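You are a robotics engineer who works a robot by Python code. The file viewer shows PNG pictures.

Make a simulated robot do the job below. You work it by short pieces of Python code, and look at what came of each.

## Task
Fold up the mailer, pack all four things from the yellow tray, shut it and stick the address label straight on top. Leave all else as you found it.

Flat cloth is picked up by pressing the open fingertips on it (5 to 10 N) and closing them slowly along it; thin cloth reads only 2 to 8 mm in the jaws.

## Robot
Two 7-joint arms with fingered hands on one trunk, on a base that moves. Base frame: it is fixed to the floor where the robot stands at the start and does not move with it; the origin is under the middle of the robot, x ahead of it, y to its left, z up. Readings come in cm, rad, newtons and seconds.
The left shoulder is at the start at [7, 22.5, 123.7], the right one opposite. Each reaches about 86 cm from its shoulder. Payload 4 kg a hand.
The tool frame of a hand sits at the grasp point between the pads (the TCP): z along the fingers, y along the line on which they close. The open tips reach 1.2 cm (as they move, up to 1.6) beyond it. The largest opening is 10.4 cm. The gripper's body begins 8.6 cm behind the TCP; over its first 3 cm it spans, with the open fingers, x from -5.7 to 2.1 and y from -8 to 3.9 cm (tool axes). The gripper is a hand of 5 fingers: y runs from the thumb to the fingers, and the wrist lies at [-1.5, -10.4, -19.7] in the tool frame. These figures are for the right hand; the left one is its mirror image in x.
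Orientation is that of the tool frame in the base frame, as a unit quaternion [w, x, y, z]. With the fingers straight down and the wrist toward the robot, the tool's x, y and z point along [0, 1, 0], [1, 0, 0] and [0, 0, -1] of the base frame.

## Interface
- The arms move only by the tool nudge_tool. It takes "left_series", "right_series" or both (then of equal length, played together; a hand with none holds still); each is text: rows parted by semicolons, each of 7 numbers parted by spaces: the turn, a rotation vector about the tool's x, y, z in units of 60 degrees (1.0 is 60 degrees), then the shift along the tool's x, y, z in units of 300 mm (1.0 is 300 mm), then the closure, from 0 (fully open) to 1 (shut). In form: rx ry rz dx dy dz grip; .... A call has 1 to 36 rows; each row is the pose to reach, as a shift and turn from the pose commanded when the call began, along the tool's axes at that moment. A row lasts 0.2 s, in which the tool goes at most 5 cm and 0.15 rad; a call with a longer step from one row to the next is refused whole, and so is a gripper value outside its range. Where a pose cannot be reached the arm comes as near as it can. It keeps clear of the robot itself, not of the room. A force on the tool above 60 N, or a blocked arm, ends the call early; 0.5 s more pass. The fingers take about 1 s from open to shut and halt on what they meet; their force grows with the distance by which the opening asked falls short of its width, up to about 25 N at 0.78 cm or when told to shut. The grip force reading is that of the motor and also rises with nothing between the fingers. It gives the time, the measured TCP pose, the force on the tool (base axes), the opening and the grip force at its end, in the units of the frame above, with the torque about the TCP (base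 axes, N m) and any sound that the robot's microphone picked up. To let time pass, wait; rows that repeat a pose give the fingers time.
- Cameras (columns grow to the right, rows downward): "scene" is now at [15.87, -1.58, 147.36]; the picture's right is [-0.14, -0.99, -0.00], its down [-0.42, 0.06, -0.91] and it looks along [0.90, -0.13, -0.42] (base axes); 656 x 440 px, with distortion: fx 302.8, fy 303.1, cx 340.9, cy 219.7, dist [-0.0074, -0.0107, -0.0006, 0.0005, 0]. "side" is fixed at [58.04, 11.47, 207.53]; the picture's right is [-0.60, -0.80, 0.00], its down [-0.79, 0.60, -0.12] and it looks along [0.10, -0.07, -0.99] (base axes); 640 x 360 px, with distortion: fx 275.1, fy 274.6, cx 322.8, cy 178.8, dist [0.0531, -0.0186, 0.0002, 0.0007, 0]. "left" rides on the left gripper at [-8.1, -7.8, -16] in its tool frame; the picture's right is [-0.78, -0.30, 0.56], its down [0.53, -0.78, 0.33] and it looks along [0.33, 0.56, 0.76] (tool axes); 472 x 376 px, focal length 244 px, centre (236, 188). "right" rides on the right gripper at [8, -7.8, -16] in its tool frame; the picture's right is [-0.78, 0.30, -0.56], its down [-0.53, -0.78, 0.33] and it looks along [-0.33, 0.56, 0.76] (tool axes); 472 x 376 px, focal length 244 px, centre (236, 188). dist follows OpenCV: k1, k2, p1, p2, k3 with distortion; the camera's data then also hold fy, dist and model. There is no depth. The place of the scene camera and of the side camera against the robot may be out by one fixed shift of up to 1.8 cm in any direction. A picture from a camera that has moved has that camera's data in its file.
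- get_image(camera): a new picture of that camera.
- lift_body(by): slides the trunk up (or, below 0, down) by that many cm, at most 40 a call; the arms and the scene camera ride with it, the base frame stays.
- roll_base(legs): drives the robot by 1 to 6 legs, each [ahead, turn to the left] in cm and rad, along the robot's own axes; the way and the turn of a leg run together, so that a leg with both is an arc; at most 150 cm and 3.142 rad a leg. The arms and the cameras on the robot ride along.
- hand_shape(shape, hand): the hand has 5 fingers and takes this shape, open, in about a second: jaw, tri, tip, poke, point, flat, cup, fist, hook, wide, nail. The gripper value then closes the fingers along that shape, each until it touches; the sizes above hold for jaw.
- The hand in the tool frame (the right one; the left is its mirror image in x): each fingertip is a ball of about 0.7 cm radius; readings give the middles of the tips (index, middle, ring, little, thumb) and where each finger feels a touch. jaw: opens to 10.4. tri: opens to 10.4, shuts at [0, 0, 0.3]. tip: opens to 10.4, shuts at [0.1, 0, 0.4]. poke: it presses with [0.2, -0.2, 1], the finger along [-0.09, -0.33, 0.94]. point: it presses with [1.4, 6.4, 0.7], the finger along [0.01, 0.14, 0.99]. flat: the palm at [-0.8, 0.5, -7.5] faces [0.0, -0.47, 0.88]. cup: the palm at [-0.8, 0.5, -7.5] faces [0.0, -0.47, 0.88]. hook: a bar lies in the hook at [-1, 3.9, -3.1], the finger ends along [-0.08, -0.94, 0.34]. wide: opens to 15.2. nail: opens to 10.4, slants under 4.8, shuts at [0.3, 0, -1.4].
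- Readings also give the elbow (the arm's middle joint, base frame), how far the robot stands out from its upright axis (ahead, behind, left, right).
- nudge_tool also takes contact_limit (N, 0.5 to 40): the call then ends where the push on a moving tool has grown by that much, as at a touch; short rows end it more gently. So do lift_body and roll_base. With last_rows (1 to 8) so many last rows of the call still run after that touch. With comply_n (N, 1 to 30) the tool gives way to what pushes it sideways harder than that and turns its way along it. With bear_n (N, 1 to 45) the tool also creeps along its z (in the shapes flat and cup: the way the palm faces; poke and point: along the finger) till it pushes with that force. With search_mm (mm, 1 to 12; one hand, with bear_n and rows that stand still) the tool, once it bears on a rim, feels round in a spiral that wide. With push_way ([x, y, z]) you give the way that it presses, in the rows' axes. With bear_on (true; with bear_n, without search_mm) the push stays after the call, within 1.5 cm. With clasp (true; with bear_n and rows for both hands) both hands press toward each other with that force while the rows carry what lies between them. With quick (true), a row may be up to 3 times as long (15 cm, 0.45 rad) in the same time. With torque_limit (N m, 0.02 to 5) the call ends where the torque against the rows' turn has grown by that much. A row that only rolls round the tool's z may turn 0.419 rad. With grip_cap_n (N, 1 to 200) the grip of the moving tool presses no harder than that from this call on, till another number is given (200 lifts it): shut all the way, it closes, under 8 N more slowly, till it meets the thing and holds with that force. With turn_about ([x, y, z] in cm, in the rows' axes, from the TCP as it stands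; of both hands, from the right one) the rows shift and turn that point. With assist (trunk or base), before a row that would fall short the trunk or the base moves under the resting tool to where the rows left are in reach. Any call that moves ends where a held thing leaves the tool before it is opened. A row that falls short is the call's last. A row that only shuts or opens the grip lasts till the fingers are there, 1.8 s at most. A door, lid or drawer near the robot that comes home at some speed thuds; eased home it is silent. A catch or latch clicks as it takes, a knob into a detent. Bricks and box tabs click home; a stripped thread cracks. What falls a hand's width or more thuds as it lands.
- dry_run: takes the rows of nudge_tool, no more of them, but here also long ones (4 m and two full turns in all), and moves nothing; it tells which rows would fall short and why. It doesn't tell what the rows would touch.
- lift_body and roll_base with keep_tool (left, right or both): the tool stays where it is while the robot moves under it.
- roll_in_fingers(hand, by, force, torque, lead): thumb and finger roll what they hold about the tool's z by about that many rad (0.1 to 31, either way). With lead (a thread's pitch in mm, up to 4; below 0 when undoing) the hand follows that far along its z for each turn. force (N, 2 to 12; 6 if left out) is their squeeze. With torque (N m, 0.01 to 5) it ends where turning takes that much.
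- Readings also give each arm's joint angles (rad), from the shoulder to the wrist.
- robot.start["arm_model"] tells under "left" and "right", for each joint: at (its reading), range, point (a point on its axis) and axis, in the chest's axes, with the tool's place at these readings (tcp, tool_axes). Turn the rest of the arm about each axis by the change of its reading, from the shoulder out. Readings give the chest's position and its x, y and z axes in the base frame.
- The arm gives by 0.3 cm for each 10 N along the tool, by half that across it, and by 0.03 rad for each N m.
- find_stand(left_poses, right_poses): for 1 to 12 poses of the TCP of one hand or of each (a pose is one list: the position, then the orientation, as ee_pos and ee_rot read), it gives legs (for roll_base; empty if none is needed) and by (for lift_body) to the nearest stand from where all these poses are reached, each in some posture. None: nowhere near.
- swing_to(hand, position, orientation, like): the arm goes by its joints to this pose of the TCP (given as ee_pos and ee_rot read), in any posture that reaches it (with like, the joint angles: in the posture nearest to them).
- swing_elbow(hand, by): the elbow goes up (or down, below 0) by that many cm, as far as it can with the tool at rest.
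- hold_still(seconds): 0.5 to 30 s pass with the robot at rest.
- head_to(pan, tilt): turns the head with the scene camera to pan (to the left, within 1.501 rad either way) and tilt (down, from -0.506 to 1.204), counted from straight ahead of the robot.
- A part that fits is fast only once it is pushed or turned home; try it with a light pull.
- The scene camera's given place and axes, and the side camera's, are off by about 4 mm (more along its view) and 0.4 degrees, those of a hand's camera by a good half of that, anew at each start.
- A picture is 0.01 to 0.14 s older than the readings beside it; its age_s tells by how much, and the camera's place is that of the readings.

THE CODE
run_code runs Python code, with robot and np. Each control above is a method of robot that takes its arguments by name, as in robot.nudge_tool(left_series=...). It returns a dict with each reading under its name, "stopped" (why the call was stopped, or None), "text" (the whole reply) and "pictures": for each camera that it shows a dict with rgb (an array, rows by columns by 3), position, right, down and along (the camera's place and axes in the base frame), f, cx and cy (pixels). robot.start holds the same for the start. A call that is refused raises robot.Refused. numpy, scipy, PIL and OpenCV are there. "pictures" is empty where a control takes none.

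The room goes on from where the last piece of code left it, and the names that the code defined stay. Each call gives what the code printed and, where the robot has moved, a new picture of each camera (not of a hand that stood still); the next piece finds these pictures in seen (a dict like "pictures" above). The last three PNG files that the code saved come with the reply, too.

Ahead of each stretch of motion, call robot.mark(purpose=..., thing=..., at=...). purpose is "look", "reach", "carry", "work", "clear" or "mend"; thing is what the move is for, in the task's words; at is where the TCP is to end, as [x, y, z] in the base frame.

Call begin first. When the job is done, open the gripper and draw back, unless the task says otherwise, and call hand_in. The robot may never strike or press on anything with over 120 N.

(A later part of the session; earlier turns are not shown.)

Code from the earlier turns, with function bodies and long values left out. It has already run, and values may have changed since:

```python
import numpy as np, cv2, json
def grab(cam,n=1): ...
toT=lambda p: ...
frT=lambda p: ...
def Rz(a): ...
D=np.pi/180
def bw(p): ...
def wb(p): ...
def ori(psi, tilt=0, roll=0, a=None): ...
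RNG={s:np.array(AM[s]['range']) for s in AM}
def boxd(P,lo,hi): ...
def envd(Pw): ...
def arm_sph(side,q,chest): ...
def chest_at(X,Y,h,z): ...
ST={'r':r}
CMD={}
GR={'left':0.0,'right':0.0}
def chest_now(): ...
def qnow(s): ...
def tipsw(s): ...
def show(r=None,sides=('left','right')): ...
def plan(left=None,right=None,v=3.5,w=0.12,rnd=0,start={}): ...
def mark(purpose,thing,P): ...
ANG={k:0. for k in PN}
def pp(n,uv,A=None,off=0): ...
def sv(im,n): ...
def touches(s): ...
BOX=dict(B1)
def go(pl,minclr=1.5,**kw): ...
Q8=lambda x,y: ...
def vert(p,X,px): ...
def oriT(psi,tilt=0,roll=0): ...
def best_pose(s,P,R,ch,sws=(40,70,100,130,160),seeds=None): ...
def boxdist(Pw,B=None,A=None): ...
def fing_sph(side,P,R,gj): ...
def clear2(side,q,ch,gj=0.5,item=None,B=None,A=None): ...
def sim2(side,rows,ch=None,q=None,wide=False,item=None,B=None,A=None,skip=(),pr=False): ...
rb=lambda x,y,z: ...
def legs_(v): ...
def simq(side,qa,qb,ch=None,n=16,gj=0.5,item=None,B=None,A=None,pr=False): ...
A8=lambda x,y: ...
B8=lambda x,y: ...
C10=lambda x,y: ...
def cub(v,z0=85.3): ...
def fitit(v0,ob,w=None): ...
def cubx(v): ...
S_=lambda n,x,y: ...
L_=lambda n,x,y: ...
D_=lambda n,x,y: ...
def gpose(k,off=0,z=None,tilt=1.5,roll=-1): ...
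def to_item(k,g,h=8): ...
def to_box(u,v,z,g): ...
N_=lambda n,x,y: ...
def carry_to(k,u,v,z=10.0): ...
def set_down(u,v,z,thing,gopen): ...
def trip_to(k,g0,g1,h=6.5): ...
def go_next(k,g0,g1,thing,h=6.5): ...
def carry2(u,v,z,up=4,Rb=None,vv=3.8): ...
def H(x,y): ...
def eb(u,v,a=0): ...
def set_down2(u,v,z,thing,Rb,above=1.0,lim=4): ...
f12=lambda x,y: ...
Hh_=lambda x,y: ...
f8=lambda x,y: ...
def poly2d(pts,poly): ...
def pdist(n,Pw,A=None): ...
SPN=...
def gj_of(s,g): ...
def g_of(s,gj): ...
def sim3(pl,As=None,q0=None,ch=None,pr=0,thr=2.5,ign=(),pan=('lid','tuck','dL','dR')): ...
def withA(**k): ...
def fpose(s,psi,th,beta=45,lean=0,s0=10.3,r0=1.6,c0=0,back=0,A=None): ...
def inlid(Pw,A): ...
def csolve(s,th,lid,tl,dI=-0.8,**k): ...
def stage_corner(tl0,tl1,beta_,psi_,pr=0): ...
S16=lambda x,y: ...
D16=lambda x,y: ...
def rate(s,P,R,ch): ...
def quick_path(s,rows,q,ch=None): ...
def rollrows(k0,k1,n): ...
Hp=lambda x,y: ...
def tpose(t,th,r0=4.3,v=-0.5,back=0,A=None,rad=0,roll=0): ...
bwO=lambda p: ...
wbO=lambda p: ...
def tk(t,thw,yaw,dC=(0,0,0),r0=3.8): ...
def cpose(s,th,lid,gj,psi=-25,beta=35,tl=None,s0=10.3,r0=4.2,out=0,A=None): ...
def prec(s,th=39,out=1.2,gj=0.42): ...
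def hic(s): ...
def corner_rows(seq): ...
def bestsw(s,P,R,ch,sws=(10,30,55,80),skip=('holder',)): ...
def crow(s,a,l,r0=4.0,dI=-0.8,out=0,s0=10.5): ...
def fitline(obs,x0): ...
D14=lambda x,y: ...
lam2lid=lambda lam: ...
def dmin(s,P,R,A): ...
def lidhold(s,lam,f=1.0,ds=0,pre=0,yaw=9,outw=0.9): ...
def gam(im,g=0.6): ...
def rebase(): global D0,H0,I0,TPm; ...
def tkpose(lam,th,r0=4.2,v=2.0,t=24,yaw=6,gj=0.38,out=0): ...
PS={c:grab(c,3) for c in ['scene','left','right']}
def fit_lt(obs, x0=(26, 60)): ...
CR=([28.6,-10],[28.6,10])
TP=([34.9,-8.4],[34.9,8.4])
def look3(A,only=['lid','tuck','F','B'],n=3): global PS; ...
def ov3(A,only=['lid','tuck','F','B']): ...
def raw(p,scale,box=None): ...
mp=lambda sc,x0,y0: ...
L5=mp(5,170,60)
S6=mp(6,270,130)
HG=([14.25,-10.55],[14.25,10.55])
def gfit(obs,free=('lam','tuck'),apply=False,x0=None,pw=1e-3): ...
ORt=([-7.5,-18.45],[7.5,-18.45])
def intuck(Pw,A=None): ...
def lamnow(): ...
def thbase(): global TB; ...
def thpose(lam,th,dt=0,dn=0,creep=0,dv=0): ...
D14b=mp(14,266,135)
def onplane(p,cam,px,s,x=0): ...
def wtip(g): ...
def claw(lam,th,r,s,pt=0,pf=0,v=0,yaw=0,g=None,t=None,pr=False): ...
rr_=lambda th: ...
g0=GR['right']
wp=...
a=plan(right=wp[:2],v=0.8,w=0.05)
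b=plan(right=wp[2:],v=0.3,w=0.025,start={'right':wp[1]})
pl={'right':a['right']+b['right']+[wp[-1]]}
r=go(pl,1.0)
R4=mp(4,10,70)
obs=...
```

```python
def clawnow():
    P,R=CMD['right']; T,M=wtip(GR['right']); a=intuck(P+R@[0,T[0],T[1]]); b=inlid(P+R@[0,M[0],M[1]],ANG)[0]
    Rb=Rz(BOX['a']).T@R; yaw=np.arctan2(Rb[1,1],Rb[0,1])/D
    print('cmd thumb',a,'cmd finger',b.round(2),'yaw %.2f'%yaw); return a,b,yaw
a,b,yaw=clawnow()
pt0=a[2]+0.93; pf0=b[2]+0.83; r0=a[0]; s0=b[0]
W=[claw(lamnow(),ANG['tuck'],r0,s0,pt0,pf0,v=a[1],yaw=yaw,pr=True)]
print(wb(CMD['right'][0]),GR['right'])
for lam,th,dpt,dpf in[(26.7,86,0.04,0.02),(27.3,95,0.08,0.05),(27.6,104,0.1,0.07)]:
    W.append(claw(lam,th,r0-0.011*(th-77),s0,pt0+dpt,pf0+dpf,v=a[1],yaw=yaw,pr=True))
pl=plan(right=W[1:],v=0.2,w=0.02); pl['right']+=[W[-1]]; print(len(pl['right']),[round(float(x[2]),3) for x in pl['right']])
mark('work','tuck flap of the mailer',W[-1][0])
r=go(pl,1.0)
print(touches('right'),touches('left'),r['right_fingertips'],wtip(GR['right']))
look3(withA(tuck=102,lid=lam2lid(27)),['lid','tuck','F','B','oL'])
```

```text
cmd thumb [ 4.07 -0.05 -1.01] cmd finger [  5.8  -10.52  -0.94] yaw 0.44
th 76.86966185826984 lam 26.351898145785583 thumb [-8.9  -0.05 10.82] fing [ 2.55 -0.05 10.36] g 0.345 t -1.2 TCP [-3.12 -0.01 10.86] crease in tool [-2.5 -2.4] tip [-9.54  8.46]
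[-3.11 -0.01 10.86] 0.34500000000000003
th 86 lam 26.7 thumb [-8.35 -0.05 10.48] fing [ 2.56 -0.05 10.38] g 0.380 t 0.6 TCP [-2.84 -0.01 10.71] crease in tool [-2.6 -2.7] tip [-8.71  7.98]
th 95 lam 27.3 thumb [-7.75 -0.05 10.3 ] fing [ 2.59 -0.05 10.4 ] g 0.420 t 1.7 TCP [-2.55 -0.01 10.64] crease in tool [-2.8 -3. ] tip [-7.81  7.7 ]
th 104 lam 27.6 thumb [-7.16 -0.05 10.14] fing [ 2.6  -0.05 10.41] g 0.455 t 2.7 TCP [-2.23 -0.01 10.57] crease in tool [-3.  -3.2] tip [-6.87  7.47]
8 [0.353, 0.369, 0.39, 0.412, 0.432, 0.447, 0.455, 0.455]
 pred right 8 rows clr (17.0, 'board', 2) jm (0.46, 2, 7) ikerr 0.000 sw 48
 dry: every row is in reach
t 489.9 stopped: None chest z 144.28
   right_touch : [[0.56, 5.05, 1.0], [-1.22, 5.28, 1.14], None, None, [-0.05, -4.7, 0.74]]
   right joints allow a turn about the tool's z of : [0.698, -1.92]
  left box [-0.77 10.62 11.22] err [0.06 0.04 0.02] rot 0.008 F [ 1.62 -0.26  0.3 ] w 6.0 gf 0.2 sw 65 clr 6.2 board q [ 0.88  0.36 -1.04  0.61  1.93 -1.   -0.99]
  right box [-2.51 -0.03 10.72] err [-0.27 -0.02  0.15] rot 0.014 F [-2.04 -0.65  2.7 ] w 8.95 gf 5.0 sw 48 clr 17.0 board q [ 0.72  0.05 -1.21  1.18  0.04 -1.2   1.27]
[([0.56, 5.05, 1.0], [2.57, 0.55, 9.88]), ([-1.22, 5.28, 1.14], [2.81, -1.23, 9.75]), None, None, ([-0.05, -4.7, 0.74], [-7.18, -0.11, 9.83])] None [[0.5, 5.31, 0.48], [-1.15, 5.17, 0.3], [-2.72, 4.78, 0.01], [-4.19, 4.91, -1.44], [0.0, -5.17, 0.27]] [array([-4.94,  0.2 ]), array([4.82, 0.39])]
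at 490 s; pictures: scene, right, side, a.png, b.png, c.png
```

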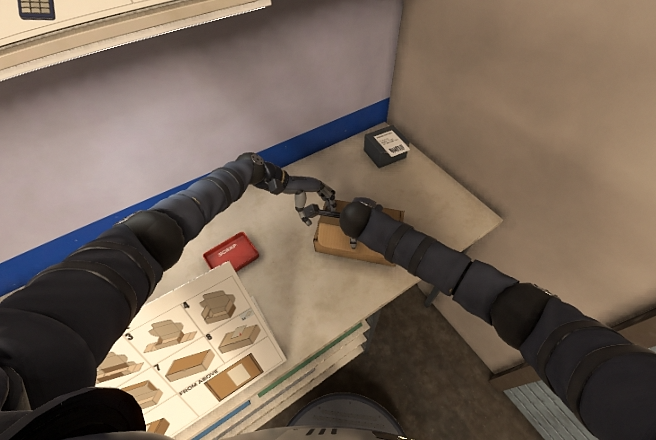

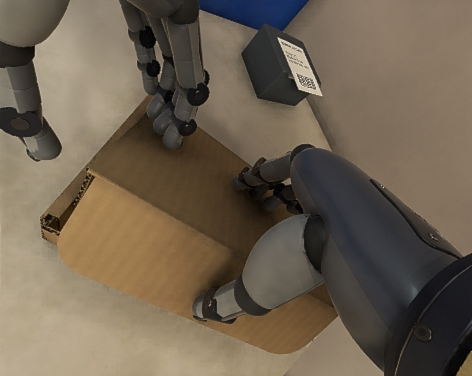

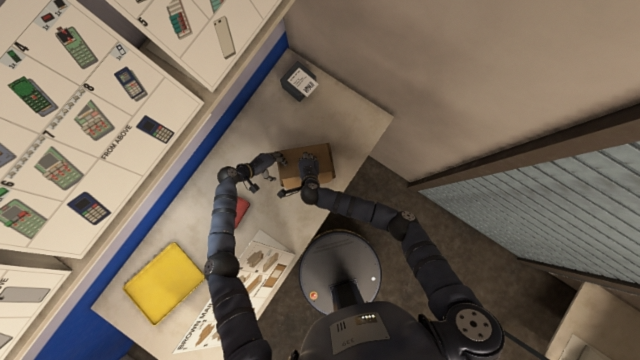

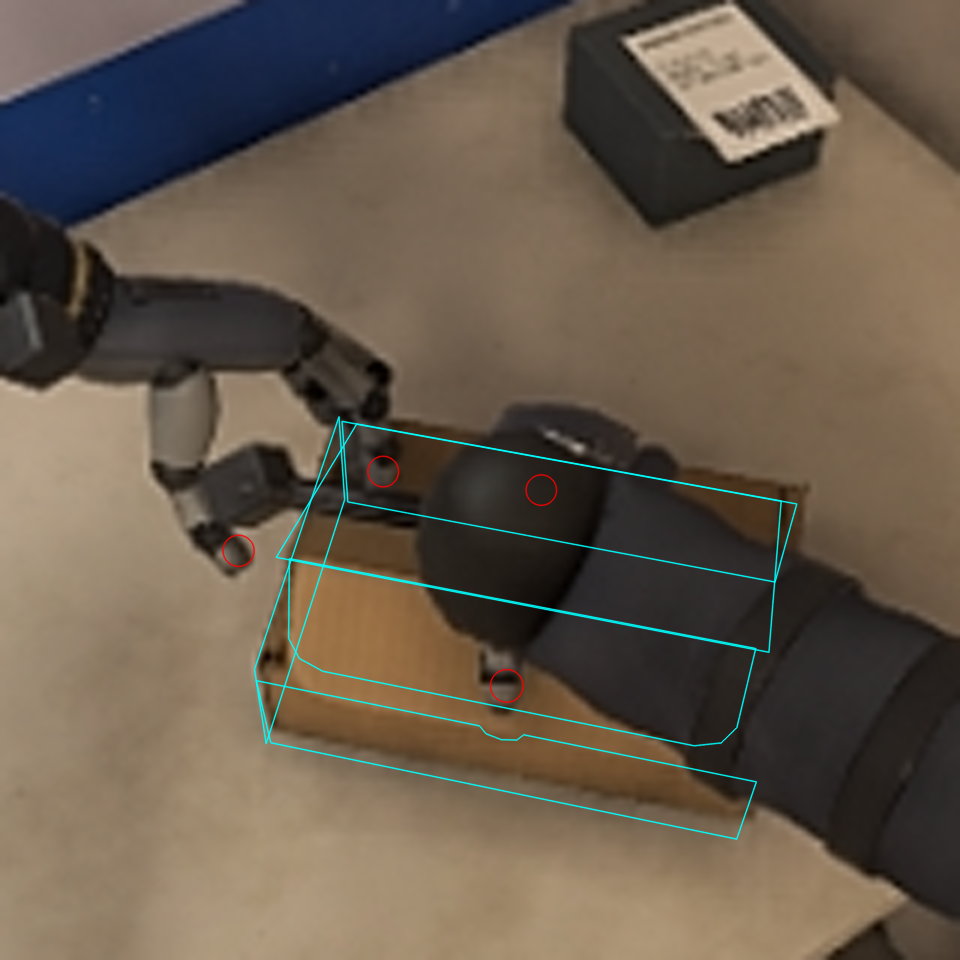

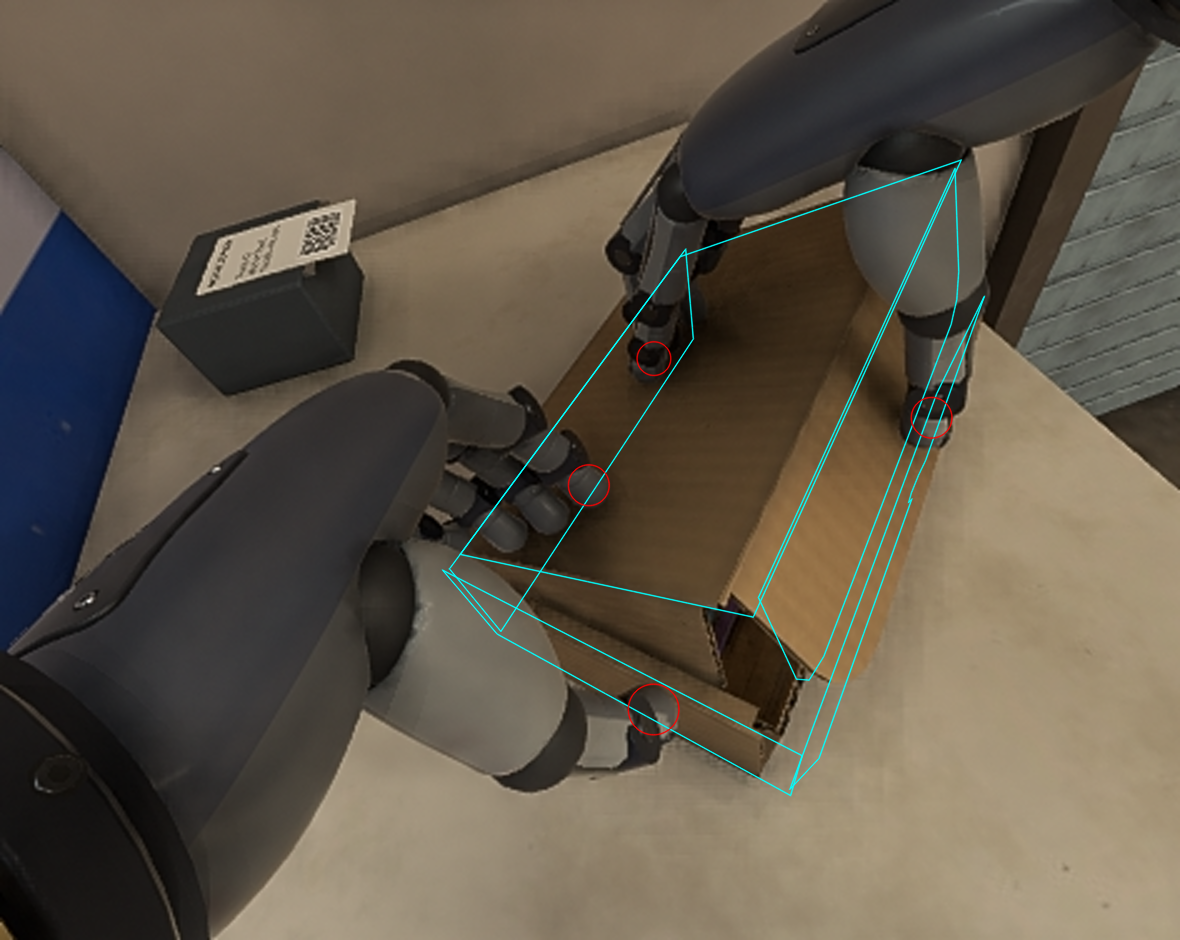

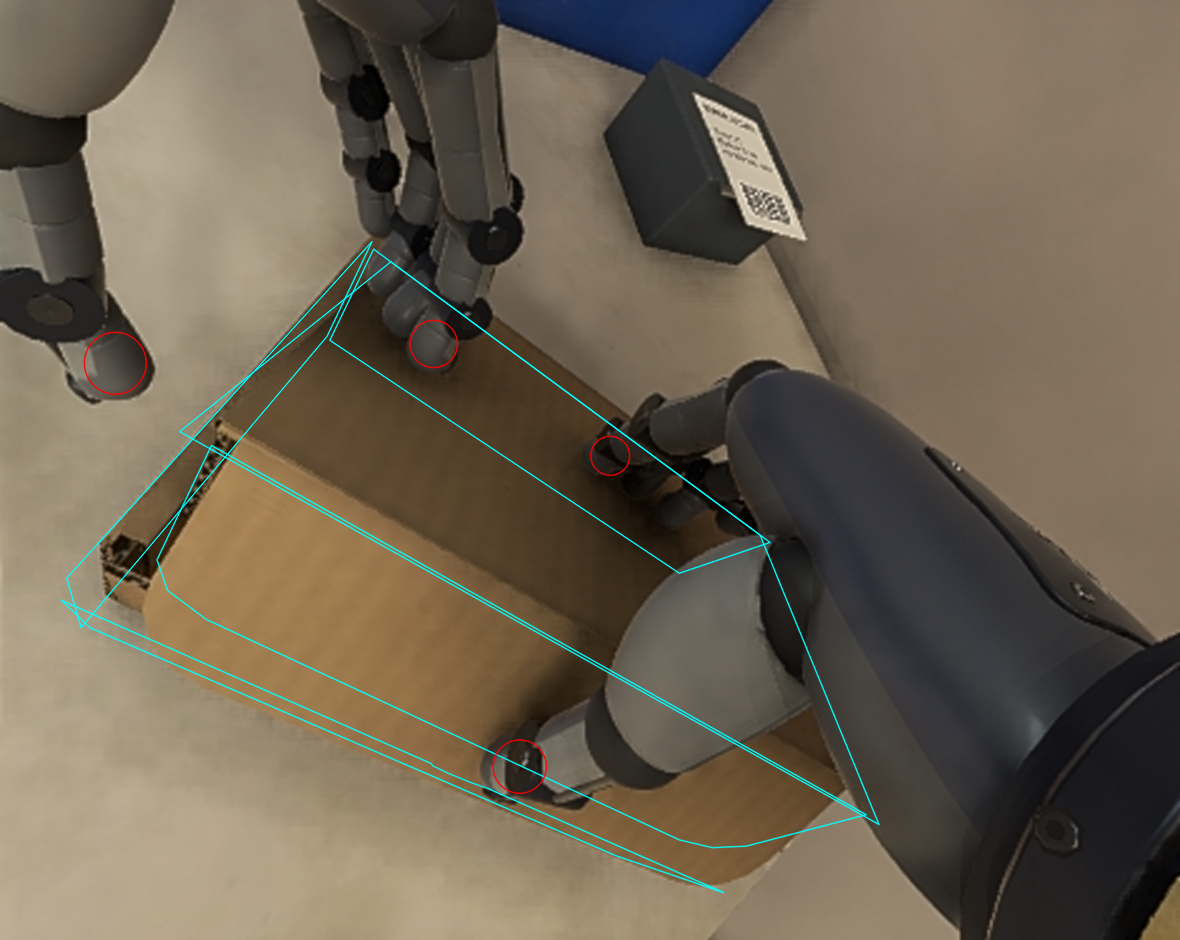

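```python
PS['side']=grab('side',6)
sv(raw(PS['side'],14,(266,135,346,205)),'a.png')
sv(raw(PS['left'],5,(170,60,472,340)),'b.png')
sv(raw(PS['right'],4,(10,70,360,376)),'c.png')
```

```text
at 490 s; pictures: a.png, b.png, c.png
```

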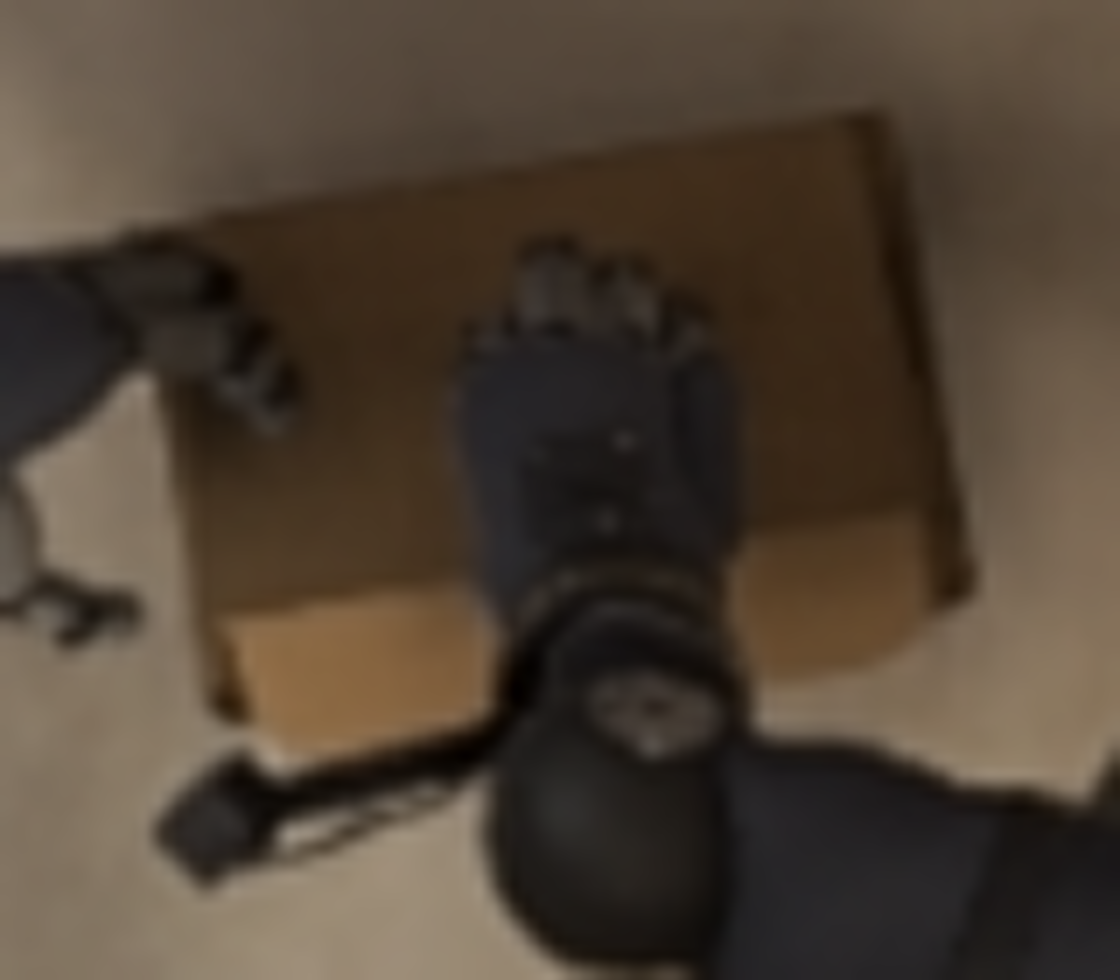

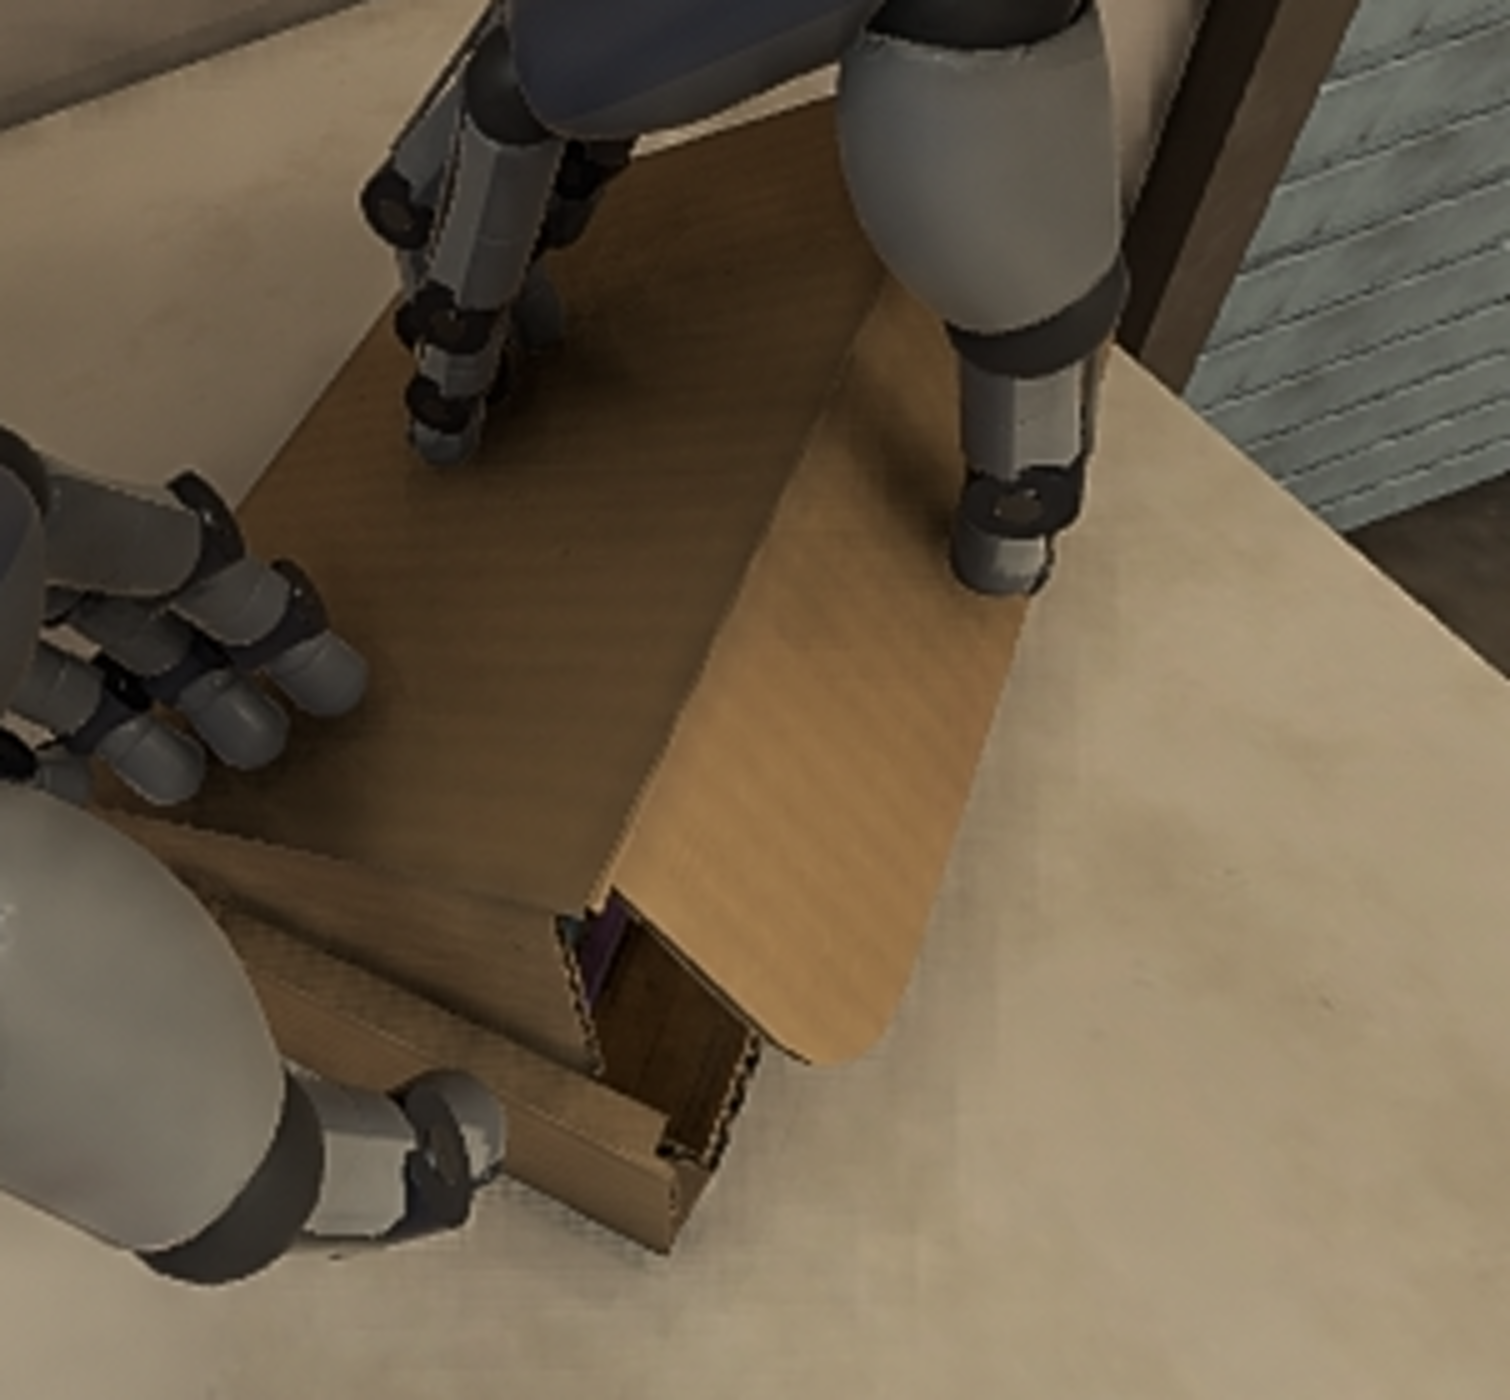

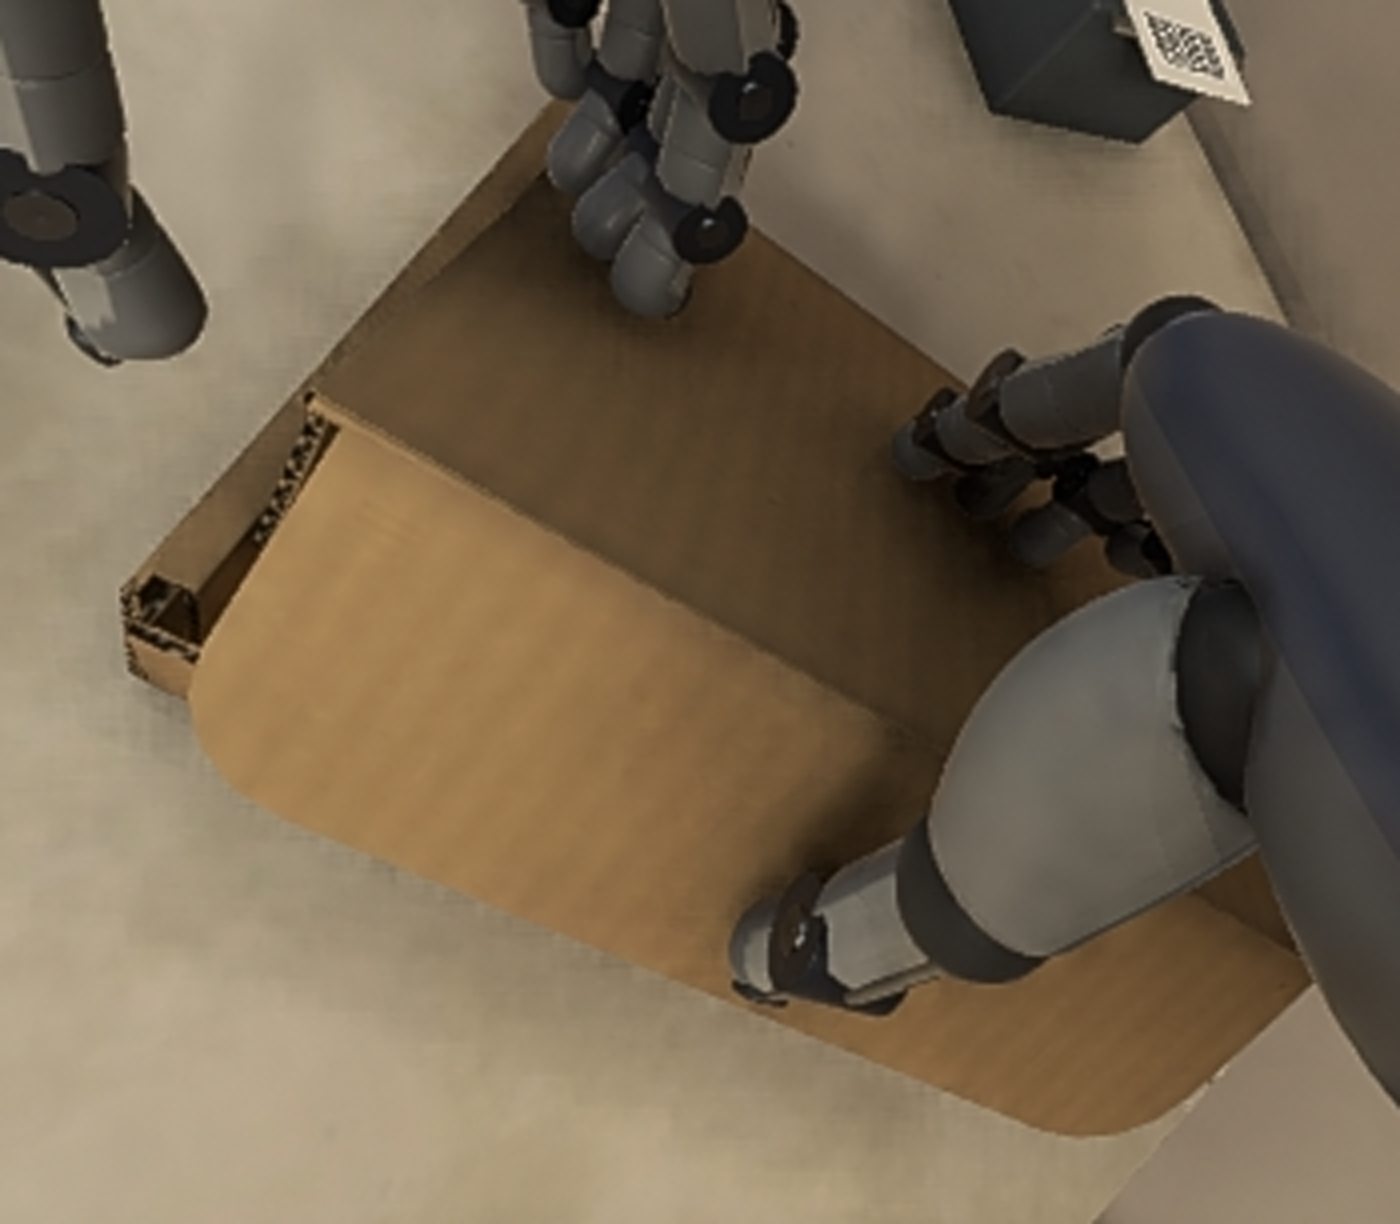

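```python
obs=[('side','lid',HG,D14b(300,203)),('side','lid',HG,D14b(800,122)),('side','lid',CR,D14b(290,608)),('side','lid',CR,D14b(800,526)),('side','tuck',TP,D14b(800,685)),('side','tuck',TP,D14b(310,755)),
     ('side','oR',ORt,D14b(920,260)),('side','oR',ORt,D14b(970,550)),
     ('scene','oR',[7.5,-18.45],S6(808,486)),('scene','lid',CR,S6(380,566)),('scene','oR',[-7.5,-11.5],S6(752,820)),('scene','oL',[-7.5,11.5],S6(268,731)),
     ('left','lid',CR,L5(690,690)),('left','lid',CR,L5(825,395)),('left','tuck',TP,L5(935,905)),('left','tuck',TP,L5(1015,650)),
     ('left','lid',HG,L5(320,392)),('left','oL',[-7.5,11.5],L5(667,1254)),('left','F',[-14.2,11.3],L5(716,1167)),('left','tuck',[28.6,10],L5(614,886)),
     ('right','lid',CR,R4(500,500)),('right','lid',CR,R4(900,722)),('right','lid',HG,R4(850,297)),('right','tuck',TP,R4(400,868)),('right','tuck',TP,R4(950,1090)),
     ('right','F',[-14.2,11.3],R4(128,625)),('right','oL',[-7.5,11.5],R4(128,670)),('right','tuck',[28.6,10],R4(340,427))]
x=gfit(obs,('lam','tuck','pitch'),x0=[25,78,0.5])
x=gfit(obs,x0=[25,78],apply=True)
print('thumb in tuck',intuck(tipsw('right')[4]),'tip',pp('tuck',[34.9,0]),inlid(tipsw('left'),ANG).round(2),inlid(tipsw('right'),ANG).round(2))
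for t in touches('right'):
    if t: print(t[1],intuck(bw(t[1])),inlid(bw(t[1]),ANG).round(2))
show(); print(ST['r']['right_wrist_torque'])
```

```text
du dv yaw [ 1.22 -0.17  0.14] {'lam': np.float64(23.3), 'tuck': np.float64(77.0), 'pitch': np.float64(0.1)} res [-0.9 -0.5 -0.9 -0.6 -1.1 -0.4  0.4  0.7  0.3 -0.9  0.1 -0.2 -0.2  0.9 -1.5  0.7  1.4  0.1  0.7  0.3  0.6  0.1  0.6  0.2  0.4 -0.1 -0.3  0.8 -0.8 -0.7  0.8 -0.5 -0.1
  1.   0.4  0.2 -0.8]
du dv yaw [ 1.24 -0.17  0.14] {'lam': np.float64(23.5), 'tuck': np.float64(77.0)} res [-0.9 -0.5 -0.9 -0.6 -1.1 -0.4  0.4  0.7  0.3 -0.9  0.1 -0.3 -0.2  0.9 -1.5  0.7  1.4  0.1  0.7  0.3  0.6  0.1  0.6  0.3  0.4 -0.1 -0.3  0.8 -0.8 -0.7  0.7 -0.5 -0.
  1.   0.3  0.2 -0.8]
T [ 76.9 -20.   85. ] alpha -47.2
thumb in tuck [ 3.74  0.13 -1.05] tip [[-9.58  0.    7.6 ]] [[ 8.23 -2.75 -1.27]
 [ 7.   -1.63 -1.08]
 [ 5.77 -0.52 -1.36]
 [ 4.72  0.68 -2.21]
 [12.66  2.68  1.53]] [[  6.65  -9.89  -0.89]
 [  6.85  -9.56  -0.99]
 [  7.33  -7.99  -1.09]
 [  7.83  -6.52  -2.46]
 [ 16.22 -10.42   3.4 ]]
[1.33, 0.72, 9.88] [-2.02  0.72  7.42] [[ 6.67 -9.83 -0.3 ]]
[1.57, -1.06, 9.75] [-2.06 -1.06  7.69] [[ 6.4  -9.49 -0.28]]
[-8.42, 0.08, 9.83] [ 3.81  0.08 -0.39] [[ 15.59 -10.47   3.63]]
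t 489.9 stopped: None chest z 144.28
   right_touch : [[0.56, 5.05, 1.0], [-1.22, 5.28, 1.14], None, None, [-0.05, -4.7, 0.74]]
   right joints allow a turn about the tool's z of : [0.698, -1.92]
  left box [-1.98 10.79 11.22] err [0.06 0.04 0.02] rot 0.008 F [ 1.62 -0.26  0.3 ] w 6.0 gf 0.2 sw 65 clr 6.2 board q [ 0.88  0.36 -1.04  0.61  1.93 -1.   -0.99]
  right box [-3.74  0.14 10.72] err [-0.27 -0.02  0.15] rot 0.014 F [-2.04 -0.64  2.7 ] w 8.95 gf 5.0 sw 48 clr 17.0 board q [ 0.72  0.05 -1.21  1.18  0.04 -1.2   1.27]
[-0.09, -0.05, -0.01]
at 490 s; pictures: none, as the robot has not moved
```

```python
print(SPN)
ch=chest_now()
for s in('left','right'):
    C,rr=arm_sph(s,qnow(s),ch); print(s,[ (n,wb(c).round(0).tolist(),r_) for n,c,r_ in zip(SPN,C,rr)])
```

```text
['ua0', 'ua1', 'ua2', 'ua3', 'ua4', 'ua5', 'fa0', 'fa1', 'fa2', 'fa3', 'fa4', 'fa5', 'fa6', 'cam', 'brk', 'wrist', 'body', 'kI', 'kL', 'thenar', 'tcp', 'I', 'M', 'R', 'L', 'T', 'Ip', 'Ik', 'Mp', 'Mk', 'Rp', 'Rk', 'Lp', 'Lk', 'Tip', 'Tmc']
left [('ua0', [-56.0, 14.0, 59.0], np.float64(7.5)), ('ua1', [-52.0, 16.0, 55.0], np.float64(5.7)), ('ua2', [-47.0, 19.0, 52.0], np.float64(5.7)), ('ua3', [-42.0, 22.0, 48.0], np.float64(5.7)), ('ua4', [-37.0, 24.0, 44.0], np.float64(5.7)), ('ua5', [-33.0, 27.0, 40.0], np.float64(5.7)), ('fa0', [-28.0, 27.0, 38.0], np.float64(5.0)), ('fa1', [-24.0, 26.0, 36.0], np.float64(5.0)), ('fa2', [-20.0, 26.0, 35.0], np.float64(5.0)), ('fa3', [-16.0, 26.0, 33.0], np.float64(5.0)), ('fa4', [-12.0, 26.0, 31.0], np.float64(5.0)), ('fa5', [-8.0, 26.0, 29.0], np.float64(5.0)), ('fa6', [-4.0, 26.0, 27.0], np.float64(5.0)), ('cam', [-9.0, 17.0, 28.0], np.float64(2.6)), ('brk', [-7.0, 19.0, 27.0], np.float64(1.5)), ('wrist', [-3.0, 21.0, 23.0], np.float64(4.0)), ('body', [-0.0, 17.0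, 19.0], np.float64(3.0)), ('kI', [1.0, 13.0, 19.0], np.float64(2.0)), ('kL', [3.0, 15.0, 17.0], np.float64(2.0)), ('thenar', [-4.0, 16.0, 17.0], np.float64(2.0)), ('tcp', [-2.0, 11.0, 12.0], np.float64(1.5))]
right [('ua0', [-52.0, -31.0, 59.0], np.float64(7.5)), ('ua1', [-47.0, -30.0, 54.0], np.float64(5.7)), ('ua2', [-43.0, -30.0, 50.0], np.float64(5.7)), ('ua3', [-38.0, -29.0, 45.0], np.float64(5.7)), ('ua4', [-34.0, -29.0, 40.0], np.float64(5.7)), ('ua5', [-29.0, -28.0, 35.0], np.float64(5.7)), ('fa0', [-27.0, -24.0, 34.0], np.float64(5.0)), ('fa1', [-25.0, -20.0, 33.0], np.float64(5.0)), ('fa2', [-23.0, -17.0, 33.0], np.float64(5.0)), ('fa3', [-21.0, -13.0, 32.0], np.float64(5.0)), ('fa4', [-19.0, -9.0, 31.0], np.float64(5.0)), ('fa5', [-17.0, -5.0, 31.0], np.float64(5.0)), ('fa6', [-15.0, -1.0, 30.0], np.float64(5.0)), ('cam', [-12.0, 8.0, 26.0], np.float64(2.6)), ('brk', [-12.0, 4.0, 26.0], np.float64(1.5)), ('wrist', [-11.0, -1.0, 25.0], np.float64(4.0)), ('body', [-6.0, -2.0, 21.0], np.float64(3.0)), ('kI', [-2.0, 0.0, 19.0], np.float64(2.0)), ('kL', [-2.0, -4.0, 19.0], np.float64(2.0)), ('thenar', [-8.0, 0.0, 17.0], np.float64(2.0)), ('tcp', [-4.0, 0.0, 12.0], np.float64(1.5))]
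at 490 s; pictures: none, as the robot has not moved
```

```python
import itertools,time
def poseb(u,v,z,psi,t,roll=0): return bw([u,v,z]),ori(psi,t,roll)
Lpick=(frT([93.3,-48.6,91.8]),oriT(-8,60))
t0=time.time(); out=[]
for Y,h,z in itertools.product((-20,-14,-8,-2),(-45,-35,-25,-15),(124,134,144)):
    ch=chest_at(29,Y,h,z)
    a=bestsw('left',*poseb(-3.5,1,12,0,8),ch,sws=(30,55,80,105))
    b=max(bestsw('right',*poseb(9.0,-1,4.5,psi,t),ch,sws=(10,30,55,80))+(psi,t) for psi,t in((90,20),(90,40),(60,30)))
    c=bestsw('left',*Lpick,ch,sws=(55,80,105))
    d=bestsw('left',*poseb(-4.8,0,9.5,0,65),ch,sws=(30,55,80,105))
    out.append((Y,h,z,a,b,c,d))
print(time.time()-t0)
for o in out:
    if min(o[3][0],o[4][0])>0.8 or min(o[5][0],o[6][0])>0.8: print(o)
```

```text
72.51753258705139
(-20, -45, 134, (1.16, 80, 11.0, 'board', 0.08), (1.38, 55, 7.0, 'wall', 0.19, 60, 30), (np.float64(1.44), 55, 2.6, 'table', 0.6), (np.float64(0.4), 80, 3.4, 'table', -0.08))
(-20, -35, 124, (0.88, 105, 7.5, 'board', -0.06), (1.68, 30, 7.0, 'wall', 0.34, 60, 30), (np.float64(1.44), 55, 2.6, 'table', 0.59), (np.float64(1.1), 55, 3.4, 'table', 0.27))
(-20, -35, 134, (1.26, 105, 8.6, 'board', 0.13), (1.64, 30, 6.9, 'body', 0.32, 60, 30), (np.float64(1.34), 80, 2.6, 'table', 0.45), (np.float64(0.86), 55, 3.4, 'table', 0.15))
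(-20, -35, 144, (1.8, 105, 10.4, 'board', 0.4), (1.44, 55, 7.3, 'body', 0.22, 60, 30), (-9,), (np.float64(0.72), 55, 3.4, 'table', 0.08))
(-20, -25, 124, (1.06, 105, 7.1, 'board', 0.03), (np.float64(1.83), 30, 5.1, 'wall', 0.49, 60, 30), (np.float64(1.24), 80, 2.6, 'table', 0.4), (np.float64(1.3), 105, 3.4, 'table', 0.37))
(-20, -25, 134, (1.42, 105, 8.4, 'board', 0.21), (1.96, 30, 6.4, 'wall', 0.48, 60, 30), (np.float64(0.54), 80, 2.8, 'table', 0.04), (np.float64(1.42), 30, 3.4, 'table', 0.43))
(-20, -25, 144, (1.94, 105, 10.3, 'board', 0.47), (1.84, 55, 6.3, 'wall', 0.42, 60, 30), (-9,), (np.float64(1.18), 30, 3.4, 'table', 0.31))
(-20, -15, 124, (1.3, 105, 7.3, 'board', 0.15), (np.float64(1.86), 10, 5.5, 'table', 0.47, 90, 40), (np.float64(0.7), 55, 2.6, 'table', 0.13), (np.float64(1.4), 30, 3.4, 'table', 0.42))
(-20, -15, 134, (1.62, 105, 8.8, 'board', 0.31), (np.float64(1.88), 10, 5.9, 'body', 0.45, 90, 40), (-9,), (np.float64(1.32), 105, 3.4, 'table', 0.38))
(-20, -15, 144, (2.0, 105, 10.6, 'board', 0.56), (2.0, 30, 7.6, 'wall', 0.52, 60, 30), (-9,), (np.float64(0.92), 105, 3.4, 'table', 0.18))
(-14, -45, 124, (np.float64(0.68), 105, 5.5, 'board', -0.12), (1.7, 55, 6.6, 'wall', 0.35, 60, 30), (np.float64(1.44), 55, 2.6, 'table', 0.55), (np.float64(0.86), 105, 3.4, 'table', 0.15))
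(-14, -45, 134, (1.16, 105, 7.0, 'board', 0.08), (1.58, 55, 9.8, 'table', 0.29, 60, 30), (np.float64(1.4), 80, 2.6, 'table', 0.48), (np.float64(1.14), 105, 3.4, 'table', 0.29))
(-14, -45, 144, (1.72, 105, 9.3, 'board', 0.36), (1.12, 80, 7.0, 'body', 0.06, 60, 30), (-9,), (np.float64(0.82), 105, 3.4, 'table', 0.13))
(-14, -35, 124, (np.float64(0.83), 105, 5.4, 'board', -0.03), (1.9, 30, 7.4, 'table', 0.45, 90, 40), (np.float64(1.32), 80, 2.6, 'table', 0.44), (np.float64(1.2), 80, 3.4, 'table', 0.32))
(-14, -35, 134, (1.3, 105, 7.0, 'board', 0.15), (1.98, 55, 6.8, 'wall', 0.49, 60, 30), (-9,), (np.float64(1.51), 105, 3.1, 'board', 0.5))
(-14, -35, 144, (1.84, 105, 9.4, 'board', 0.42), (1.66, 55, 9.8, 'table', 0.33, 60, 30), (-9,), (np.float64(1.16), 105, 3.4, 'table', 0.3))
(-14, -25, 124, (np.float64(1.09), 105, 5.6, 'board', 0.08), (2.0, 30, 8.8, 'wall', 0.58, 60, 30), (np.float64(0.7), 80, 2.6, 'table', 0.13), (np.float64(1.26), 55, 3.4, 'table', 0.35))
(-14, -25, 134, (1.5, 105, 7.4, 'board', 0.25), (2.0, 30, 9.8, 'table', 0.56, 60, 30), (-9,), (np.float64(1.42), 80, 3.4, 'table', 0.43))
(-14, -25, 144, (2.0, 105, 9.7, 'board', 0.51), (2.0, 80, 7.2, 'wall', 0.53, 60, 30), (-9,), (np.float64(1.26), 105, 3.4, 'table', 0.35))
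(-14, -15, 124, (np.float64(1.41), 105, 6.0, 'board', 0.21), (2.0, 30, 7.6, 'wall', 0.65, 60, 30), (-9,), (np.float64(1.42), 55, 3.4, 'table', 0.43))
(-14, -15, 134, (1.74, 105, 7.8, 'board', 0.37), (2.0, 30, 8.8, 'wall', 0.68, 60, 30), (-9,), (np.float64(1.5), 80, 3.4, 'table', 0.47))
(-14, -15, 144, (2.0, 80, 7.9, 'board', 0.62), (2.0, 55, 6.7, 'wall', 0.72, 60, 30), (-9,), (np.float64(1.22), 105, 3.4, 'table', 0.33))
(-8, -45, 124, (np.float64(0.7), 105, 5.0, 'board', -0.07), (1.9, 80, 6.7, 'wall', 0.45, 60, 30), (np.float64(1.42), 80, 2.6, 'table', 0.49), (np.float64(1.16), 55, 3.4, 'table', 0.3))
(-8, -45, 134, (1.26, 105, 6.8, 'board', 0.13), (1.76, 55, 9.8, 'table', 0.38, 60, 30), (-9,), (np.float64(1.54), 80, 3.3, 'board', 0.52))
(-8, -45, 144, (1.8, 105, 9.1, 'board', 0.4), (1.26, 55, 7.5, 'body', 0.13, 60, 30), (-9,), (np.float64(1.44), 105, 3.4, 'table', 0.44))
(-8, -35, 124, (np.float64(0.97), 105, 5.2, 'board', 0.05), (2.0, 55, 7.7, 'wall', 0.57, 90, 20), (np.float64(0.6), 80, 2.6, 'table', 0.08), (np.float64(1.14), 55, 2.7, 'board', 0.34))
(-8, -35, 134, (1.44, 105, 7.2, 'board', 0.22), (2.0, 80, 8.3, 'wall', 0.52, 90, 20), (-9,), (np.float64(1.44), 55, 3.4, 'table', 0.44))
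(-8, -35, 144, (1.96, 105, 9.5, 'board', 0.48), (1.84, 80, 9.8, 'table', 0.42, 60, 30), (-9,), (np.float64(1.41), 105, 2.8, 'board', 0.47))
(-8, -25, 124, (np.float64(1.24), 105, 5.3, 'board', 0.18), (2.0, 30, 10.8, 'table', 0.6, 90, 20), (-9,), (np.float64(1.36), 30, 3.4, 'table', 0.4))
(-8, -25, 134, (1.68, 105, 7.4, 'board', 0.34), (2.0, 55, 8.2, 'wall', 0.77, 60, 30), (-9,), (np.float64(1.56), 55, 3.4, 'table', 0.52))
(-8, -25, 144, (2.0, 80, 6.1, 'board', 0.59), (2.0, 80, 9.8, 'table', 0.65, 60, 30), (-9,), (np.float64(1.43), 105, 3.3, 'board', 0.44))
(-8, -15, 124, (np.float64(1.54), 105, 5.4, 'board', 0.32), (2.0, 30, 10.0, 'table', 0.74, 90, 20), (-9,), (np.float64(1.52), 30, 3.4, 'table', 0.48))
(-8, -15, 134, (1.94, 105, 7.6, 'board', 0.47), (2.0, 55, 7.1, 'wall', 0.58, 90, 40), (-9,), (np.float64(1.56), 55, 3.4, 'table', 0.53))
(-8, -15, 144, (2.0, 80, 6.7, 'board', 0.71), (2.0, 80, 7.7, 'wall', 0.85, 60, 30), (-9,), (np.float64(1.34), 105, 3.4, 'table', 0.39))
(-2, -45, 124, (np.float64(1.04), 105, 5.8, 'board', 0.04), (2.0, 80, 9.8, 'table', 0.54, 60, 30), (-9,), (np.float64(1.21), 30, 3.3, 'board', 0.33))
(-2, -45, 134, (1.44, 105, 7.8, 'board', 0.22), (1.88, 80, 9.8, 'table', 0.44, 60, 30), (-9,), (np.float64(1.32), 55, 1.9, 'board', 0.67))
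(-2, -45, 144, (1.96, 105, 9.4, 'shelf', 0.48), (1.34, 80, 9.8, 'table', 0.17, 60, 30), (-9,), (np.float64(1.39), 80, 2.3, 'board', 0.52))
(-2, -35, 124, (np.float64(1.27), 105, 5.6, 'board', 0.17), (2.0, 80, 8.9, 'wall', 0.69, 90, 20), (-9,), (np.float64(1.18), 30, 2.4, 'board', 0.39))
(-2, -35, 134, (1.66, 105, 7.7, 'board', 0.33), (2.0, 80, 11.9, 'table', 0.56, 90, 20), (-9,), (np.float64(1.54), 30, 3.4, 'table', 0.49))
(-2, -35, 144, (2.0, 30, 7.9, 'board', 0.58), (1.8, 30, 9.6, 'body', 0.4, 60, 30), (-9,), (np.float64(1.42), 55, 3.4, 'table', 0.43))
(-2, -25, 124, (np.float64(1.5), 105, 5.3, 'board', 0.31), (2.0, 55, 9.8, 'wall', 0.85, 90, 20), (-9,), (np.float64(1.29), 30, 2.1, 'board', 0.47))
(-2, -25, 134, (1.92, 105, 7.5, 'board', 0.46), (2.0, 80, 9.3, 'wall', 0.78, 90, 20), (-9,), (np.float64(1.56), 30, 3.4, 'table', 0.52))
(-2, -25, 144, (2.0, 30, 8.0, 'board', 0.7), (2.0, 80, 9.8, 'table', 0.56, 60, 30), (-9,), (np.float64(1.49), 80, 3.1, 'board', 0.49))
(-2, -15, 124, (np.float64(1.77), 105, 5.2, 'board', 0.45), (2.0, 55, 8.9, 'wall', 0.66, 60, 30), (-9,), (np.float64(1.39), 30, 2.4, 'board', 0.57))
(-2, -15, 134, (2.0, 105, 7.5, 'board', 0.5), (2.0, 80, 6.9, 'wall', 0.96, 90, 20), (-9,), (np.float64(1.52), 30, 3.4, 'table', 0.48))
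(-2, -15, 144, (2.0, 80, 6.2, 'board', 0.83), (2.0, 80, 9.8, 'table', 0.75, 60, 30), (-9,), (np.float64(1.42), 80, 3.4, 'table', 0.43))
at 490 s; pictures: none, as the robot has not moved
```

```python
def info(s,P,R,ch,sws):
    o=[]
    for sw,c,m,q in best_pose(s,P,R,ch,sws=sws):
        C,rr=arm_sph(s,q,ch); d=envd(C); dd={k:(v-rr).min() for k,v in d.items()}; dd['table']=(boxd(toT(C[:16]),[56.5,-62,80],[116,79,85.0])-rr[:16]).min()
        k=min(dd,key=dd.get); mm=np.minimum(q-RNG[s][:,0],RNG[s][:,1]-q)
        o.append('sw%d %.1f%s m%.2f/q%d'%(sw,dd[k],k[:2],mm.min(),mm.argmin()+1))
    return ' | '.join(o)
for st in[(29,-17,-32,144),(29,-17,-32,140)]:
    ch=chest_at(*st); print(st)
    for t in(0,10,20): print(' L t',t,info('left',*poseb(-3.5,0,12,0,t),ch,(30,55,80,105)))
    for psi,t,ro in[(70,30,10),(80,20,10),(80,35,10),(90,20,10),(90,35,10),(90,50,10),(90,35,20),(90,35,0)]:
        print(' R',psi,t,ro,info('right',*poseb(9,-1,4.5,psi,t,ro),ch,(30,55,70,85)))
```

```text
(29, -17, -32, 144)
 L t 0 sw30 14.9bo m0.42/q4 | sw55 11.0bo m0.42/q4 | sw80 9.1bo m0.42/q4 | sw105 11.6bo m0.42/q4
 L t 10 sw30 15.1bo m0.42/q4 | sw55 12.1bo m0.42/q4 | sw80 9.4bo m0.42/q4 | sw105 9.7bo m0.42/q4
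 L t 20 sw30 14.5bo m0.46/q4 | sw55 12.5bo m0.46/q4 | sw80 10.0bo m0.46/q4 | sw105 8.5bo m0.46/q4
 R 70 30 10 sw30 9.4ta m0.28/q2 | sw55 9.4ta m-0.13/q5 | sw70 8.6wa m0.19/q5 | sw85 8.1wa m0.20/q7
 R 80 20 10 sw30 10.0ho m0.20/q2 | sw55 10.0ho m0.25/q2 | sw70 9.9wa m0.26/q2 | sw85 9.5wa m-0.08/q5
 R 80 35 10 sw30 8.3ta m0.16/q2 | sw55 8.3ta m-0.01/q5 | sw70 8.2ta m-0.23/q5 | sw85 8.2ta m0.08/q5
 R 90 20 10 
 R 90 35 10 
 R 90 50 10 
 R 90 35 20 
 R 90 35 0 sw30 8.7ta m0.18/q2 | sw55 8.7ta m0.05/q5 | sw70 8.7ta m-0.27/q5 | sw85 8.7ta m0.04/q5
(29, -17, -32, 140)
 L t 0 sw30 13.7bo m0.31/q4 | sw55 9.6bo m0.31/q4 | sw80 7.6bo m0.31/q4 | sw105 10.6bo m0.31/q4
 L t 10 sw30 14.5bo m0.30/q4 | sw55 11.1bo m0.30/q4 | sw80 8.3bo m0.30/q4 | sw105 8.7bo m0.30/q4
 L t 20 sw30 14.2bo m0.33/q4 | sw55 11.9bo m0.33/q4 | sw80 9.3bo m0.33/q4 | sw105 7.5bo m0.33/q4
 R 70 30 10 sw30 9.4ta m0.36/q2 | sw55 6.5wa m0.43/q2 | sw70 5.0wa m0.14/q7 | sw85 4.3wa m-0.05/q7
 R 80 20 10 sw30 10.0ho m0.29/q2 | sw55 7.3wa m0.36/q2 | sw70 5.9wa m0.37/q2 | sw85 5.3wa m0.25/q5
 R 80 35 10 sw30 8.2ta m0.31/q2 | sw55 7.7wa m0.19/q5 | sw70 6.4wa m-0.26/q5 | sw85 5.8wa m0.17/q5
 R 90 20 10 sw30 9.9ho m0.22/q2 | sw55 9.1wa m0.28/q2 | sw70 8.1wa m0.29/q2 | sw85 7.6wa m0.19/q5
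 R 90 35 10 sw30 8.3ta m0.21/q2 | sw55 8.3ta m0.25/q2 | sw70 8.2ta m-0.02/q5 | sw85 8.3ta m-0.21/q5
 R 90 50 10 
 R 90 35 20 
 R 90 35 0 sw30 8.7ta m0.31/q2 | sw55 7.5wa m0.26/q5 | sw70 6.3wa m-0.19/q5 | sw85 5.6wa m0.10/q5
at 490 s; pictures: none, as the robot has not moved
```

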